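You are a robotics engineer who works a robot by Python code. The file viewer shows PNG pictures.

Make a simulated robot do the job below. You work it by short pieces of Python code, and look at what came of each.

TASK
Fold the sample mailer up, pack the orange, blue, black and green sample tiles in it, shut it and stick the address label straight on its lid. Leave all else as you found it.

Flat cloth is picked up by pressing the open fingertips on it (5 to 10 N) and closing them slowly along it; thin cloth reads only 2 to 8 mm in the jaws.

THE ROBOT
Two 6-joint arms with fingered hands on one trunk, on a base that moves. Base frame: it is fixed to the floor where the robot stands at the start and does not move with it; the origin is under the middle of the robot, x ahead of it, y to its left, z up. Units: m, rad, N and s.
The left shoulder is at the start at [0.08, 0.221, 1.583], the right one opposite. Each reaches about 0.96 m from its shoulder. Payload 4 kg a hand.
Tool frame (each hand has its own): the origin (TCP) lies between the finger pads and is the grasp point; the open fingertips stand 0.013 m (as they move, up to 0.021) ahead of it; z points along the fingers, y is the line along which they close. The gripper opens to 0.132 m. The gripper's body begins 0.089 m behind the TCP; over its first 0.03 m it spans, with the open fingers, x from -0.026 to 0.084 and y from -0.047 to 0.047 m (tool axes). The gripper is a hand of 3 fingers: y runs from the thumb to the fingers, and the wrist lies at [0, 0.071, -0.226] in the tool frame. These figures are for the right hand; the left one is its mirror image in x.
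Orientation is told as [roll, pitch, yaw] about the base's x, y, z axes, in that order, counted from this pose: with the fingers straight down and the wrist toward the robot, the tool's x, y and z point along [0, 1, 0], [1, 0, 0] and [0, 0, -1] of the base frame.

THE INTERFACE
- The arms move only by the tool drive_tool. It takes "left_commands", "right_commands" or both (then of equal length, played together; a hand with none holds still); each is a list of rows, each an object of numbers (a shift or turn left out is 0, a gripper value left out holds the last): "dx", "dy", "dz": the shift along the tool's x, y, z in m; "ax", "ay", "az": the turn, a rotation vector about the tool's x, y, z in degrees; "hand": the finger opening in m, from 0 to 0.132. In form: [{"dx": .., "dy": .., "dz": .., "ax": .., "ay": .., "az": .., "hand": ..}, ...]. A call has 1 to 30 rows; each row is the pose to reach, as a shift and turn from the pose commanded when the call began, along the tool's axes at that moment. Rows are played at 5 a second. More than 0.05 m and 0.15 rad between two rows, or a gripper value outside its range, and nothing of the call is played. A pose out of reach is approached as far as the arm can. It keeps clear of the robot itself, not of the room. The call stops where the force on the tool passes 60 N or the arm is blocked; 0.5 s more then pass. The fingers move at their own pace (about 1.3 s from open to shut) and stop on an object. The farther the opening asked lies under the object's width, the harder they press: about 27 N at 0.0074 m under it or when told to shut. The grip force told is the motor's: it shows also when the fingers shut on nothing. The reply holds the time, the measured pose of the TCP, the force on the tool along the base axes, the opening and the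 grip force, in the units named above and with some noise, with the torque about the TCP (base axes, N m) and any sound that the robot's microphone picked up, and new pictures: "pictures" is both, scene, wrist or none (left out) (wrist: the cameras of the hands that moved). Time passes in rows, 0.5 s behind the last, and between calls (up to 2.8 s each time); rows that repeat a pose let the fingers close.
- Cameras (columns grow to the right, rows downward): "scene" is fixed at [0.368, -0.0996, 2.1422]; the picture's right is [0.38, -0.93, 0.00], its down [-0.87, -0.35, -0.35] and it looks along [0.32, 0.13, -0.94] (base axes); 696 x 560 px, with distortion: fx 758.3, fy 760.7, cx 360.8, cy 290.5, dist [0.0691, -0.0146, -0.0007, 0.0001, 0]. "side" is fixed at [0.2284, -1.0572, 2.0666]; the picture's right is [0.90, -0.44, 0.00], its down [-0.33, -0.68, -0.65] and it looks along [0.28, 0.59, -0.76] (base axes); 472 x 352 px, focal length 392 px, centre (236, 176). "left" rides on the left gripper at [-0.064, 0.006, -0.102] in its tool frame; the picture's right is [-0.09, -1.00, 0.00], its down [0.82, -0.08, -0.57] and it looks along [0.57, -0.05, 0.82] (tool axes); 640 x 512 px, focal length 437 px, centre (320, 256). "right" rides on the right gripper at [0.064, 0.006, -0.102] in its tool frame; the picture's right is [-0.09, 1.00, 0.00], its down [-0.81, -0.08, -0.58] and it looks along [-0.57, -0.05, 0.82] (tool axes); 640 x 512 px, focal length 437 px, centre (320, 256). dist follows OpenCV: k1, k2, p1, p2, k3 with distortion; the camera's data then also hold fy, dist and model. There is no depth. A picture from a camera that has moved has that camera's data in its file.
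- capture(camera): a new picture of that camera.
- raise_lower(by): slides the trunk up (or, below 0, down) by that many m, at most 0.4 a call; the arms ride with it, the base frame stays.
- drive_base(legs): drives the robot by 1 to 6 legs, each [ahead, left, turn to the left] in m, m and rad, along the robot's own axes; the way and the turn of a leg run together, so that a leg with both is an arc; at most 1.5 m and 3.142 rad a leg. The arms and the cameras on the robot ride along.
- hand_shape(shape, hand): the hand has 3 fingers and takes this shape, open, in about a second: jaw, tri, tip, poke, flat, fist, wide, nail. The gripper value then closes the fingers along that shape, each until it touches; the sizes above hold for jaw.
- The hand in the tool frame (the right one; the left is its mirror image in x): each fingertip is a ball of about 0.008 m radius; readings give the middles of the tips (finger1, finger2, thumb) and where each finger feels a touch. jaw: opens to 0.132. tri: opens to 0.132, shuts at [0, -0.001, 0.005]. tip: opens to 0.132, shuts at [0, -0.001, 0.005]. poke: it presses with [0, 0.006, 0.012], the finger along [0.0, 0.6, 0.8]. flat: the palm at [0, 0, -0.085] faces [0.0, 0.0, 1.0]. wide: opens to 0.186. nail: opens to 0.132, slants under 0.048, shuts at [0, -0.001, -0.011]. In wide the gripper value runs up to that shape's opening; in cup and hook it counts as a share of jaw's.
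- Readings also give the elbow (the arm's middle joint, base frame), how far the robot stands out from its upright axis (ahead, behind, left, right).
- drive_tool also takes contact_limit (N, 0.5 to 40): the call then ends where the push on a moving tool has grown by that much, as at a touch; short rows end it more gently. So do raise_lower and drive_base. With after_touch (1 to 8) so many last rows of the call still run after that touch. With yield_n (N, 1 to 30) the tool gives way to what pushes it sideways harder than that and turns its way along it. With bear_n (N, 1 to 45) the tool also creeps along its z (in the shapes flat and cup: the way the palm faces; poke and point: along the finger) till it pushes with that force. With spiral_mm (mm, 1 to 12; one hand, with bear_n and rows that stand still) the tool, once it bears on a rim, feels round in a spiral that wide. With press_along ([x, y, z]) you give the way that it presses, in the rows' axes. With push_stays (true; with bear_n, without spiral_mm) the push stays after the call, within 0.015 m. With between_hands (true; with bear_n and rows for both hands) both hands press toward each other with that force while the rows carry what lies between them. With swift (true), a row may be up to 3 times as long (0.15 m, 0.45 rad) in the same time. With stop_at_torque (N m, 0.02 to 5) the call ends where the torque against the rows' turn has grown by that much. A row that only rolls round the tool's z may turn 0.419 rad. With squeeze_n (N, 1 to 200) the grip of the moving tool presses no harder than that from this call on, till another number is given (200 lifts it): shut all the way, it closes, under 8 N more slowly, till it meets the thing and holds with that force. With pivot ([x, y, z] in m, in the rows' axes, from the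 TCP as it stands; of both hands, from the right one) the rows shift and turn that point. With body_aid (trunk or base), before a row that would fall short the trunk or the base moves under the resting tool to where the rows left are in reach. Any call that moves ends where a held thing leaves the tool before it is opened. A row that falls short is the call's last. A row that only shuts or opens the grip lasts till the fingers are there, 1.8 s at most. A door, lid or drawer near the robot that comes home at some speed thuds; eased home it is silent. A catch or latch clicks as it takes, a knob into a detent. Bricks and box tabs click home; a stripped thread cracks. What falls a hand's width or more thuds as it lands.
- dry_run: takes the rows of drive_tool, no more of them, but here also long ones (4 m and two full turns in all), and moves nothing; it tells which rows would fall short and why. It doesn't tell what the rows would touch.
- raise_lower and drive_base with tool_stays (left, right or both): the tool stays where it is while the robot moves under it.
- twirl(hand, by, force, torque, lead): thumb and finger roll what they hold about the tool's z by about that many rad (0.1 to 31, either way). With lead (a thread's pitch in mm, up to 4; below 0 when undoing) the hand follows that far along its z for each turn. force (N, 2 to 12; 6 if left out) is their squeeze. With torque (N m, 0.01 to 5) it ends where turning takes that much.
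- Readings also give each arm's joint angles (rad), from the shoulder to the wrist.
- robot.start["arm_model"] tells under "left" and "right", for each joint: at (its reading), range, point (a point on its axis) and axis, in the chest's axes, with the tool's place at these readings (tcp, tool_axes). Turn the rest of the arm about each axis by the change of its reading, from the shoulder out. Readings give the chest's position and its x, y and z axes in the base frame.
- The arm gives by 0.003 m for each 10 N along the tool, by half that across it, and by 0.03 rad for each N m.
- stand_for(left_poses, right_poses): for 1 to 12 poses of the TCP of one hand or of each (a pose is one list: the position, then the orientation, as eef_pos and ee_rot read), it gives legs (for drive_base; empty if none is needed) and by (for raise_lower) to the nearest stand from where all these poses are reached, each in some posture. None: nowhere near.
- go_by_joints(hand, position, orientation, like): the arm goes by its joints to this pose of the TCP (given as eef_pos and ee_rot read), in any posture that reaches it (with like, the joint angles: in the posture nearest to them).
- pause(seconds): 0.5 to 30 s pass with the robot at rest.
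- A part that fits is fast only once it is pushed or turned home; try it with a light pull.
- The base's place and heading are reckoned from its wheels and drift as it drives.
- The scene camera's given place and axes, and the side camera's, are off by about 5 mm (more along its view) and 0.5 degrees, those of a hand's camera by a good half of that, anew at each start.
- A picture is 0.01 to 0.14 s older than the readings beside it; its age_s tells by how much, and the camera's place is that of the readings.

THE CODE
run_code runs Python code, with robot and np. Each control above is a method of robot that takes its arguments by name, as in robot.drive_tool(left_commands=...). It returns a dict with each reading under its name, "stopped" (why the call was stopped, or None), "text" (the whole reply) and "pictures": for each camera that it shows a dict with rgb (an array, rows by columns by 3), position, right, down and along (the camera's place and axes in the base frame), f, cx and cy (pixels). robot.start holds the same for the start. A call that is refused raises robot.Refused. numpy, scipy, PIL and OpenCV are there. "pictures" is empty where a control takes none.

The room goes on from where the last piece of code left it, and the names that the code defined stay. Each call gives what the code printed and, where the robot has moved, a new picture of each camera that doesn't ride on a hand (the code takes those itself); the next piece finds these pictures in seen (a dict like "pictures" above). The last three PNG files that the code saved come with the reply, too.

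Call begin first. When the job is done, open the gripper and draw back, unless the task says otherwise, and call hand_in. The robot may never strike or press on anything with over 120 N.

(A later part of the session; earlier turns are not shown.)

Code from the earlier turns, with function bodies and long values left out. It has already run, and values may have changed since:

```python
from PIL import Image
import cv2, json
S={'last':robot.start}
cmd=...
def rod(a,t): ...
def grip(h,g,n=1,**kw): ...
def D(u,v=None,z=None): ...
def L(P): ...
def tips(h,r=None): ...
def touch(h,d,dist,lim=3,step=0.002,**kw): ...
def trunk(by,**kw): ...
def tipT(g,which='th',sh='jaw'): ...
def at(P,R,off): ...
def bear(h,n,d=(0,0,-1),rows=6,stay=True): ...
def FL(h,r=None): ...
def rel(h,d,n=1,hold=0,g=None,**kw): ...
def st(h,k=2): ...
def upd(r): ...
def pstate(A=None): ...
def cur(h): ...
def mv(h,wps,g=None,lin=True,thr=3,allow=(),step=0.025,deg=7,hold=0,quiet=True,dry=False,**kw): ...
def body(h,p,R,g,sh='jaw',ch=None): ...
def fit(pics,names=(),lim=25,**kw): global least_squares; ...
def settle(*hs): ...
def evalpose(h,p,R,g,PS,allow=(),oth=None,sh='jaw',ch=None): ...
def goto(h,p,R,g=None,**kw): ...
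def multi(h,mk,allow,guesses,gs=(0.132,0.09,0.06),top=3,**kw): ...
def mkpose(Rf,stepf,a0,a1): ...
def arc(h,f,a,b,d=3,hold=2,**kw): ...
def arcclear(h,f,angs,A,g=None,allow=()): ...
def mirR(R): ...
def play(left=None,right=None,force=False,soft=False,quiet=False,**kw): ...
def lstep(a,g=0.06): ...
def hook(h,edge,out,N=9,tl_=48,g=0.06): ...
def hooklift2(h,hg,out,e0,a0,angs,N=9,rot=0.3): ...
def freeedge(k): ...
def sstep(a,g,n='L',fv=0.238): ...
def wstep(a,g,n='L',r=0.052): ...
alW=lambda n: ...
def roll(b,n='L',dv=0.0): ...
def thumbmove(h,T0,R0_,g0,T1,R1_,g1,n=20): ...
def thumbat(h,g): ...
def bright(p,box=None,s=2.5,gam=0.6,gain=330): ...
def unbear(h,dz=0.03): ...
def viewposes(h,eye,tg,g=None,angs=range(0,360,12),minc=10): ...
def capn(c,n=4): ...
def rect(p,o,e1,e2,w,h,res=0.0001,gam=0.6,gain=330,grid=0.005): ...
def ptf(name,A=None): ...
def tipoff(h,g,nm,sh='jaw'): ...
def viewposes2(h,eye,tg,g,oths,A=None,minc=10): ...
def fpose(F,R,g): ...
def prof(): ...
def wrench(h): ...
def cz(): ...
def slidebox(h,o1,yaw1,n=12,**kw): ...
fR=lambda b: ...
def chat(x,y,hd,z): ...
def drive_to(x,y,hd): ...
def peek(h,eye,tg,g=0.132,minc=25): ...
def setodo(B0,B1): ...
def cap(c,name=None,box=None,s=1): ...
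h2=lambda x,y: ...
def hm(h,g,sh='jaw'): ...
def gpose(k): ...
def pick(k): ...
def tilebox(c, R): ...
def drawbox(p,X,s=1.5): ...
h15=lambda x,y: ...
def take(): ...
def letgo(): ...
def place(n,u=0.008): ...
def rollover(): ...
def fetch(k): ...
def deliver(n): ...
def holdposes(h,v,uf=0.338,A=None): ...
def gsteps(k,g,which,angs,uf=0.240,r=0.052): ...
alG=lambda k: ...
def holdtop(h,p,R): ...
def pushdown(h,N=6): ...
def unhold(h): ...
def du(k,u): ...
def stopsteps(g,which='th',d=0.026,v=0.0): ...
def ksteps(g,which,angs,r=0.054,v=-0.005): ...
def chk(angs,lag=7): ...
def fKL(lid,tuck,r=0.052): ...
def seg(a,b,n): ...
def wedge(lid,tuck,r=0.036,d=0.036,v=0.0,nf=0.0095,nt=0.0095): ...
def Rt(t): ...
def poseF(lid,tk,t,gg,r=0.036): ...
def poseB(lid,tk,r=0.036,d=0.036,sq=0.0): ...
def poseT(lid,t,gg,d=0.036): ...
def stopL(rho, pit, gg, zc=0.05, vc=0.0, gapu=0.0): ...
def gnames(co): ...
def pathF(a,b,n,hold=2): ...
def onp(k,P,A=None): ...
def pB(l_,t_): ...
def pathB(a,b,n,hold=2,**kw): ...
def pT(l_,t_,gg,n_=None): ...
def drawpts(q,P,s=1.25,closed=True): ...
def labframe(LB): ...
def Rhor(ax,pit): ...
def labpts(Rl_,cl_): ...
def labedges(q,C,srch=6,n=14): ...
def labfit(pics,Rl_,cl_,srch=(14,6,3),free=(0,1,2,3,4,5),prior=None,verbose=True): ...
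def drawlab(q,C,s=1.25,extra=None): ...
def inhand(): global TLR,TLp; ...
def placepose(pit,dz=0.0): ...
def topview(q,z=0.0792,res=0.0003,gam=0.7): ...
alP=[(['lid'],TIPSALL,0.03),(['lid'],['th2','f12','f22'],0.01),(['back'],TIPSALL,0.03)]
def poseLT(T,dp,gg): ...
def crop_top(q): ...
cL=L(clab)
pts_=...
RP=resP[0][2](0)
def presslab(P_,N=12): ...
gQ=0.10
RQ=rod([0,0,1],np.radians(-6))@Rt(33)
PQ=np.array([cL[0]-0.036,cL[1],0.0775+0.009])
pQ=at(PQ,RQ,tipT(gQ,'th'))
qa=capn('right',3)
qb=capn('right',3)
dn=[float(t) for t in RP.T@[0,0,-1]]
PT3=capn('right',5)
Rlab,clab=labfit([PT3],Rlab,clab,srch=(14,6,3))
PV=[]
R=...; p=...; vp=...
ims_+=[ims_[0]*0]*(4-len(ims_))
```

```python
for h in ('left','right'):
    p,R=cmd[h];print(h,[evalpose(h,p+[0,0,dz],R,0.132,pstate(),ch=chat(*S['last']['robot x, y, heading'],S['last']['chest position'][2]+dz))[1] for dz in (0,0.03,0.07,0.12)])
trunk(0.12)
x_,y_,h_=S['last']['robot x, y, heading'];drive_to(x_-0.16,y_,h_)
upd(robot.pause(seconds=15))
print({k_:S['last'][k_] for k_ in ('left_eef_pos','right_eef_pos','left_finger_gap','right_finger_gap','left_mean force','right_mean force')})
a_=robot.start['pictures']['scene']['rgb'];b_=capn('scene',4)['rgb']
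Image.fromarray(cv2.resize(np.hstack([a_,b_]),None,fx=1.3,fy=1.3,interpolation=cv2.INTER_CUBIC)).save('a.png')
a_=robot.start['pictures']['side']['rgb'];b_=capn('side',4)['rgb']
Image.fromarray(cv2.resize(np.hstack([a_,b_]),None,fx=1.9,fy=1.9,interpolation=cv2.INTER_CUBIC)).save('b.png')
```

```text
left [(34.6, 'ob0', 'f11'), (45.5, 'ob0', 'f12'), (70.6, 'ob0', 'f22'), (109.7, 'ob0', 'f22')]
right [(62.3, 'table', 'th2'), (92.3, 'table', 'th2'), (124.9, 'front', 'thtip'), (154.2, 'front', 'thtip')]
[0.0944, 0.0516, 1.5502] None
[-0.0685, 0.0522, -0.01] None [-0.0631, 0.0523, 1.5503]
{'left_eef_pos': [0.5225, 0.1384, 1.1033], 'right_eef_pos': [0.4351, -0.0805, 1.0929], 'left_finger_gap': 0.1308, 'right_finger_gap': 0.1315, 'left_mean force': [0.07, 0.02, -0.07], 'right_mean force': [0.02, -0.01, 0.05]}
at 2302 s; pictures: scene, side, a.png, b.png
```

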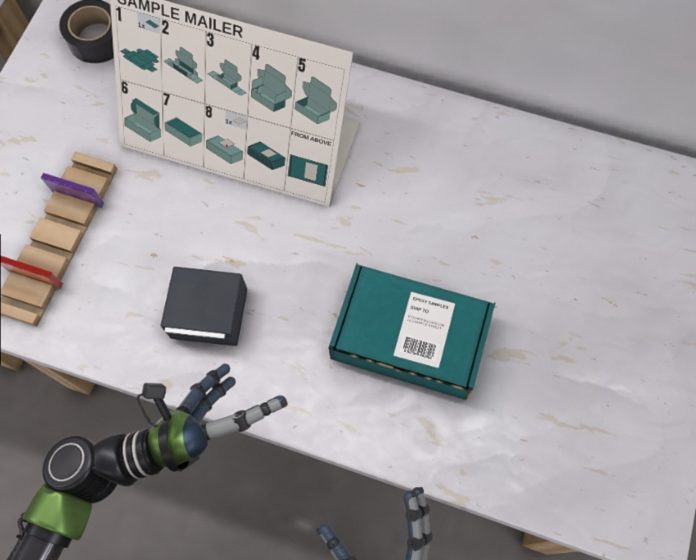

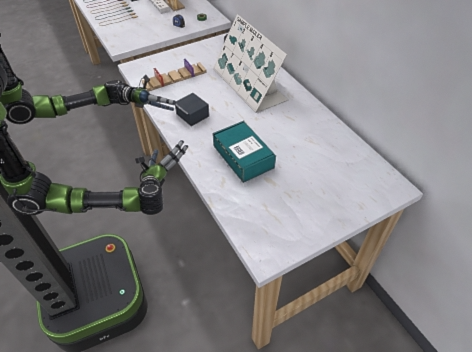

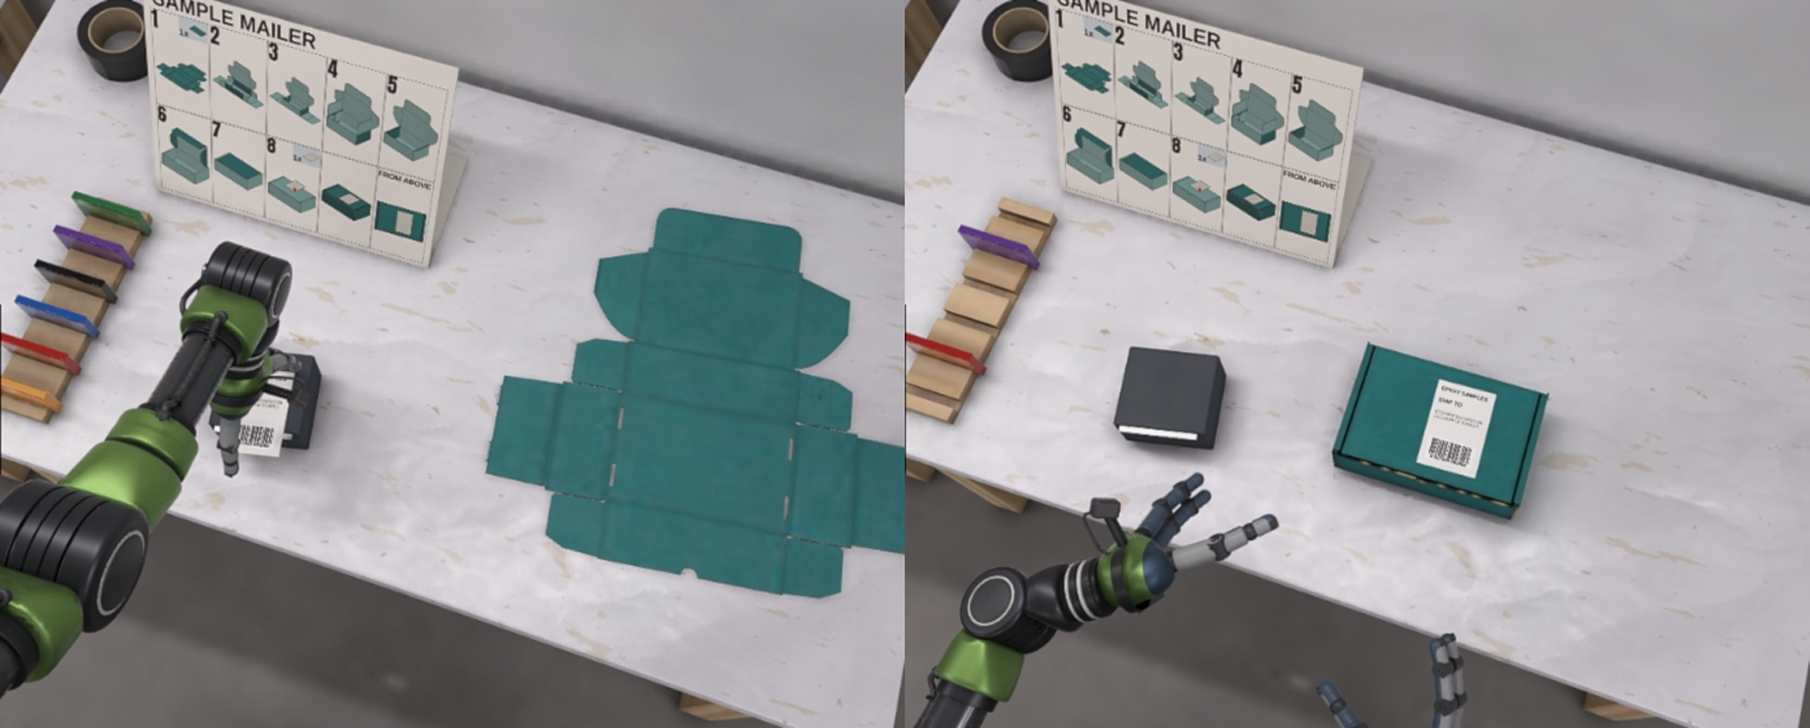

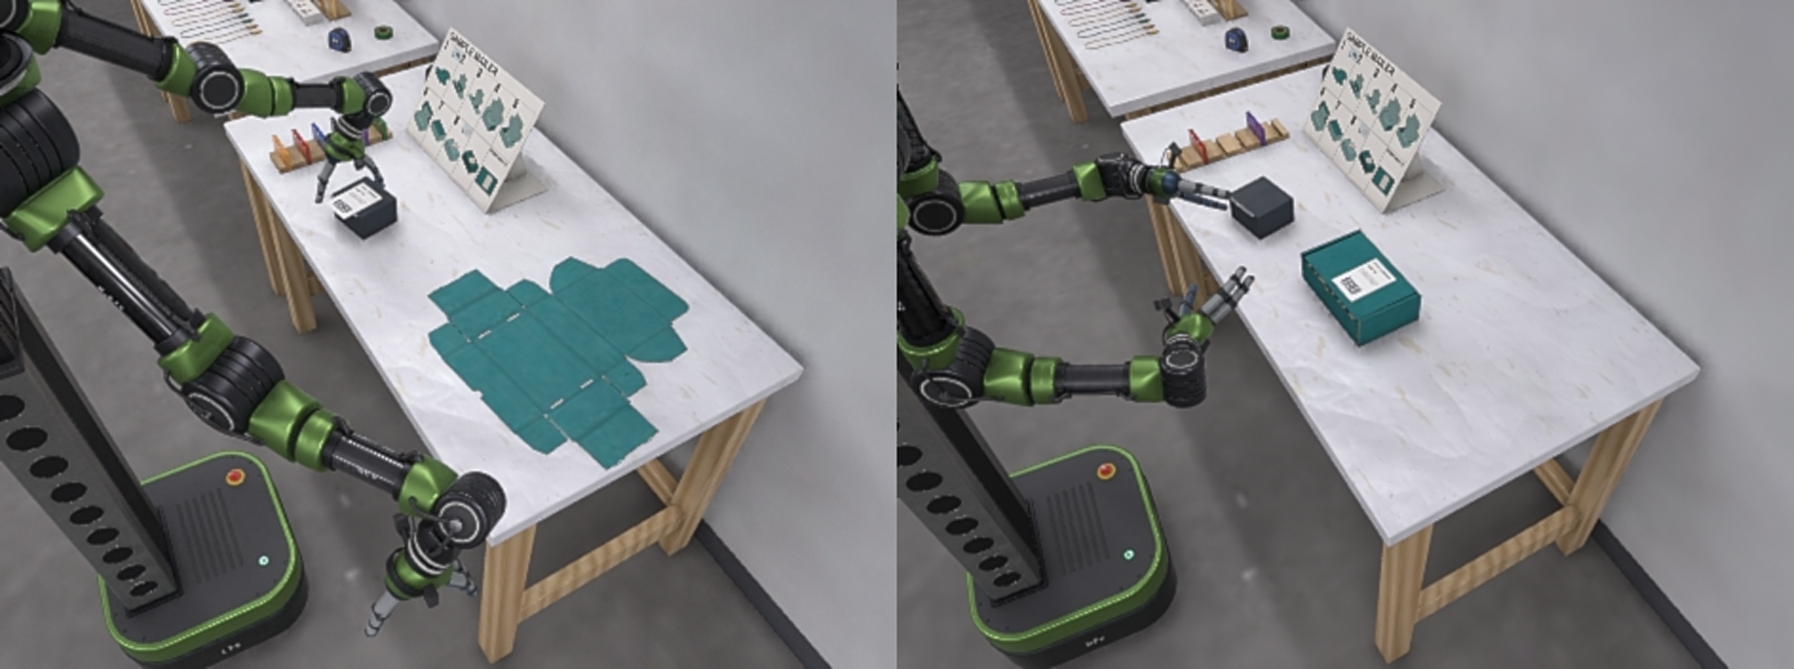

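Request:
hand_in()

```text
Handed in.
```

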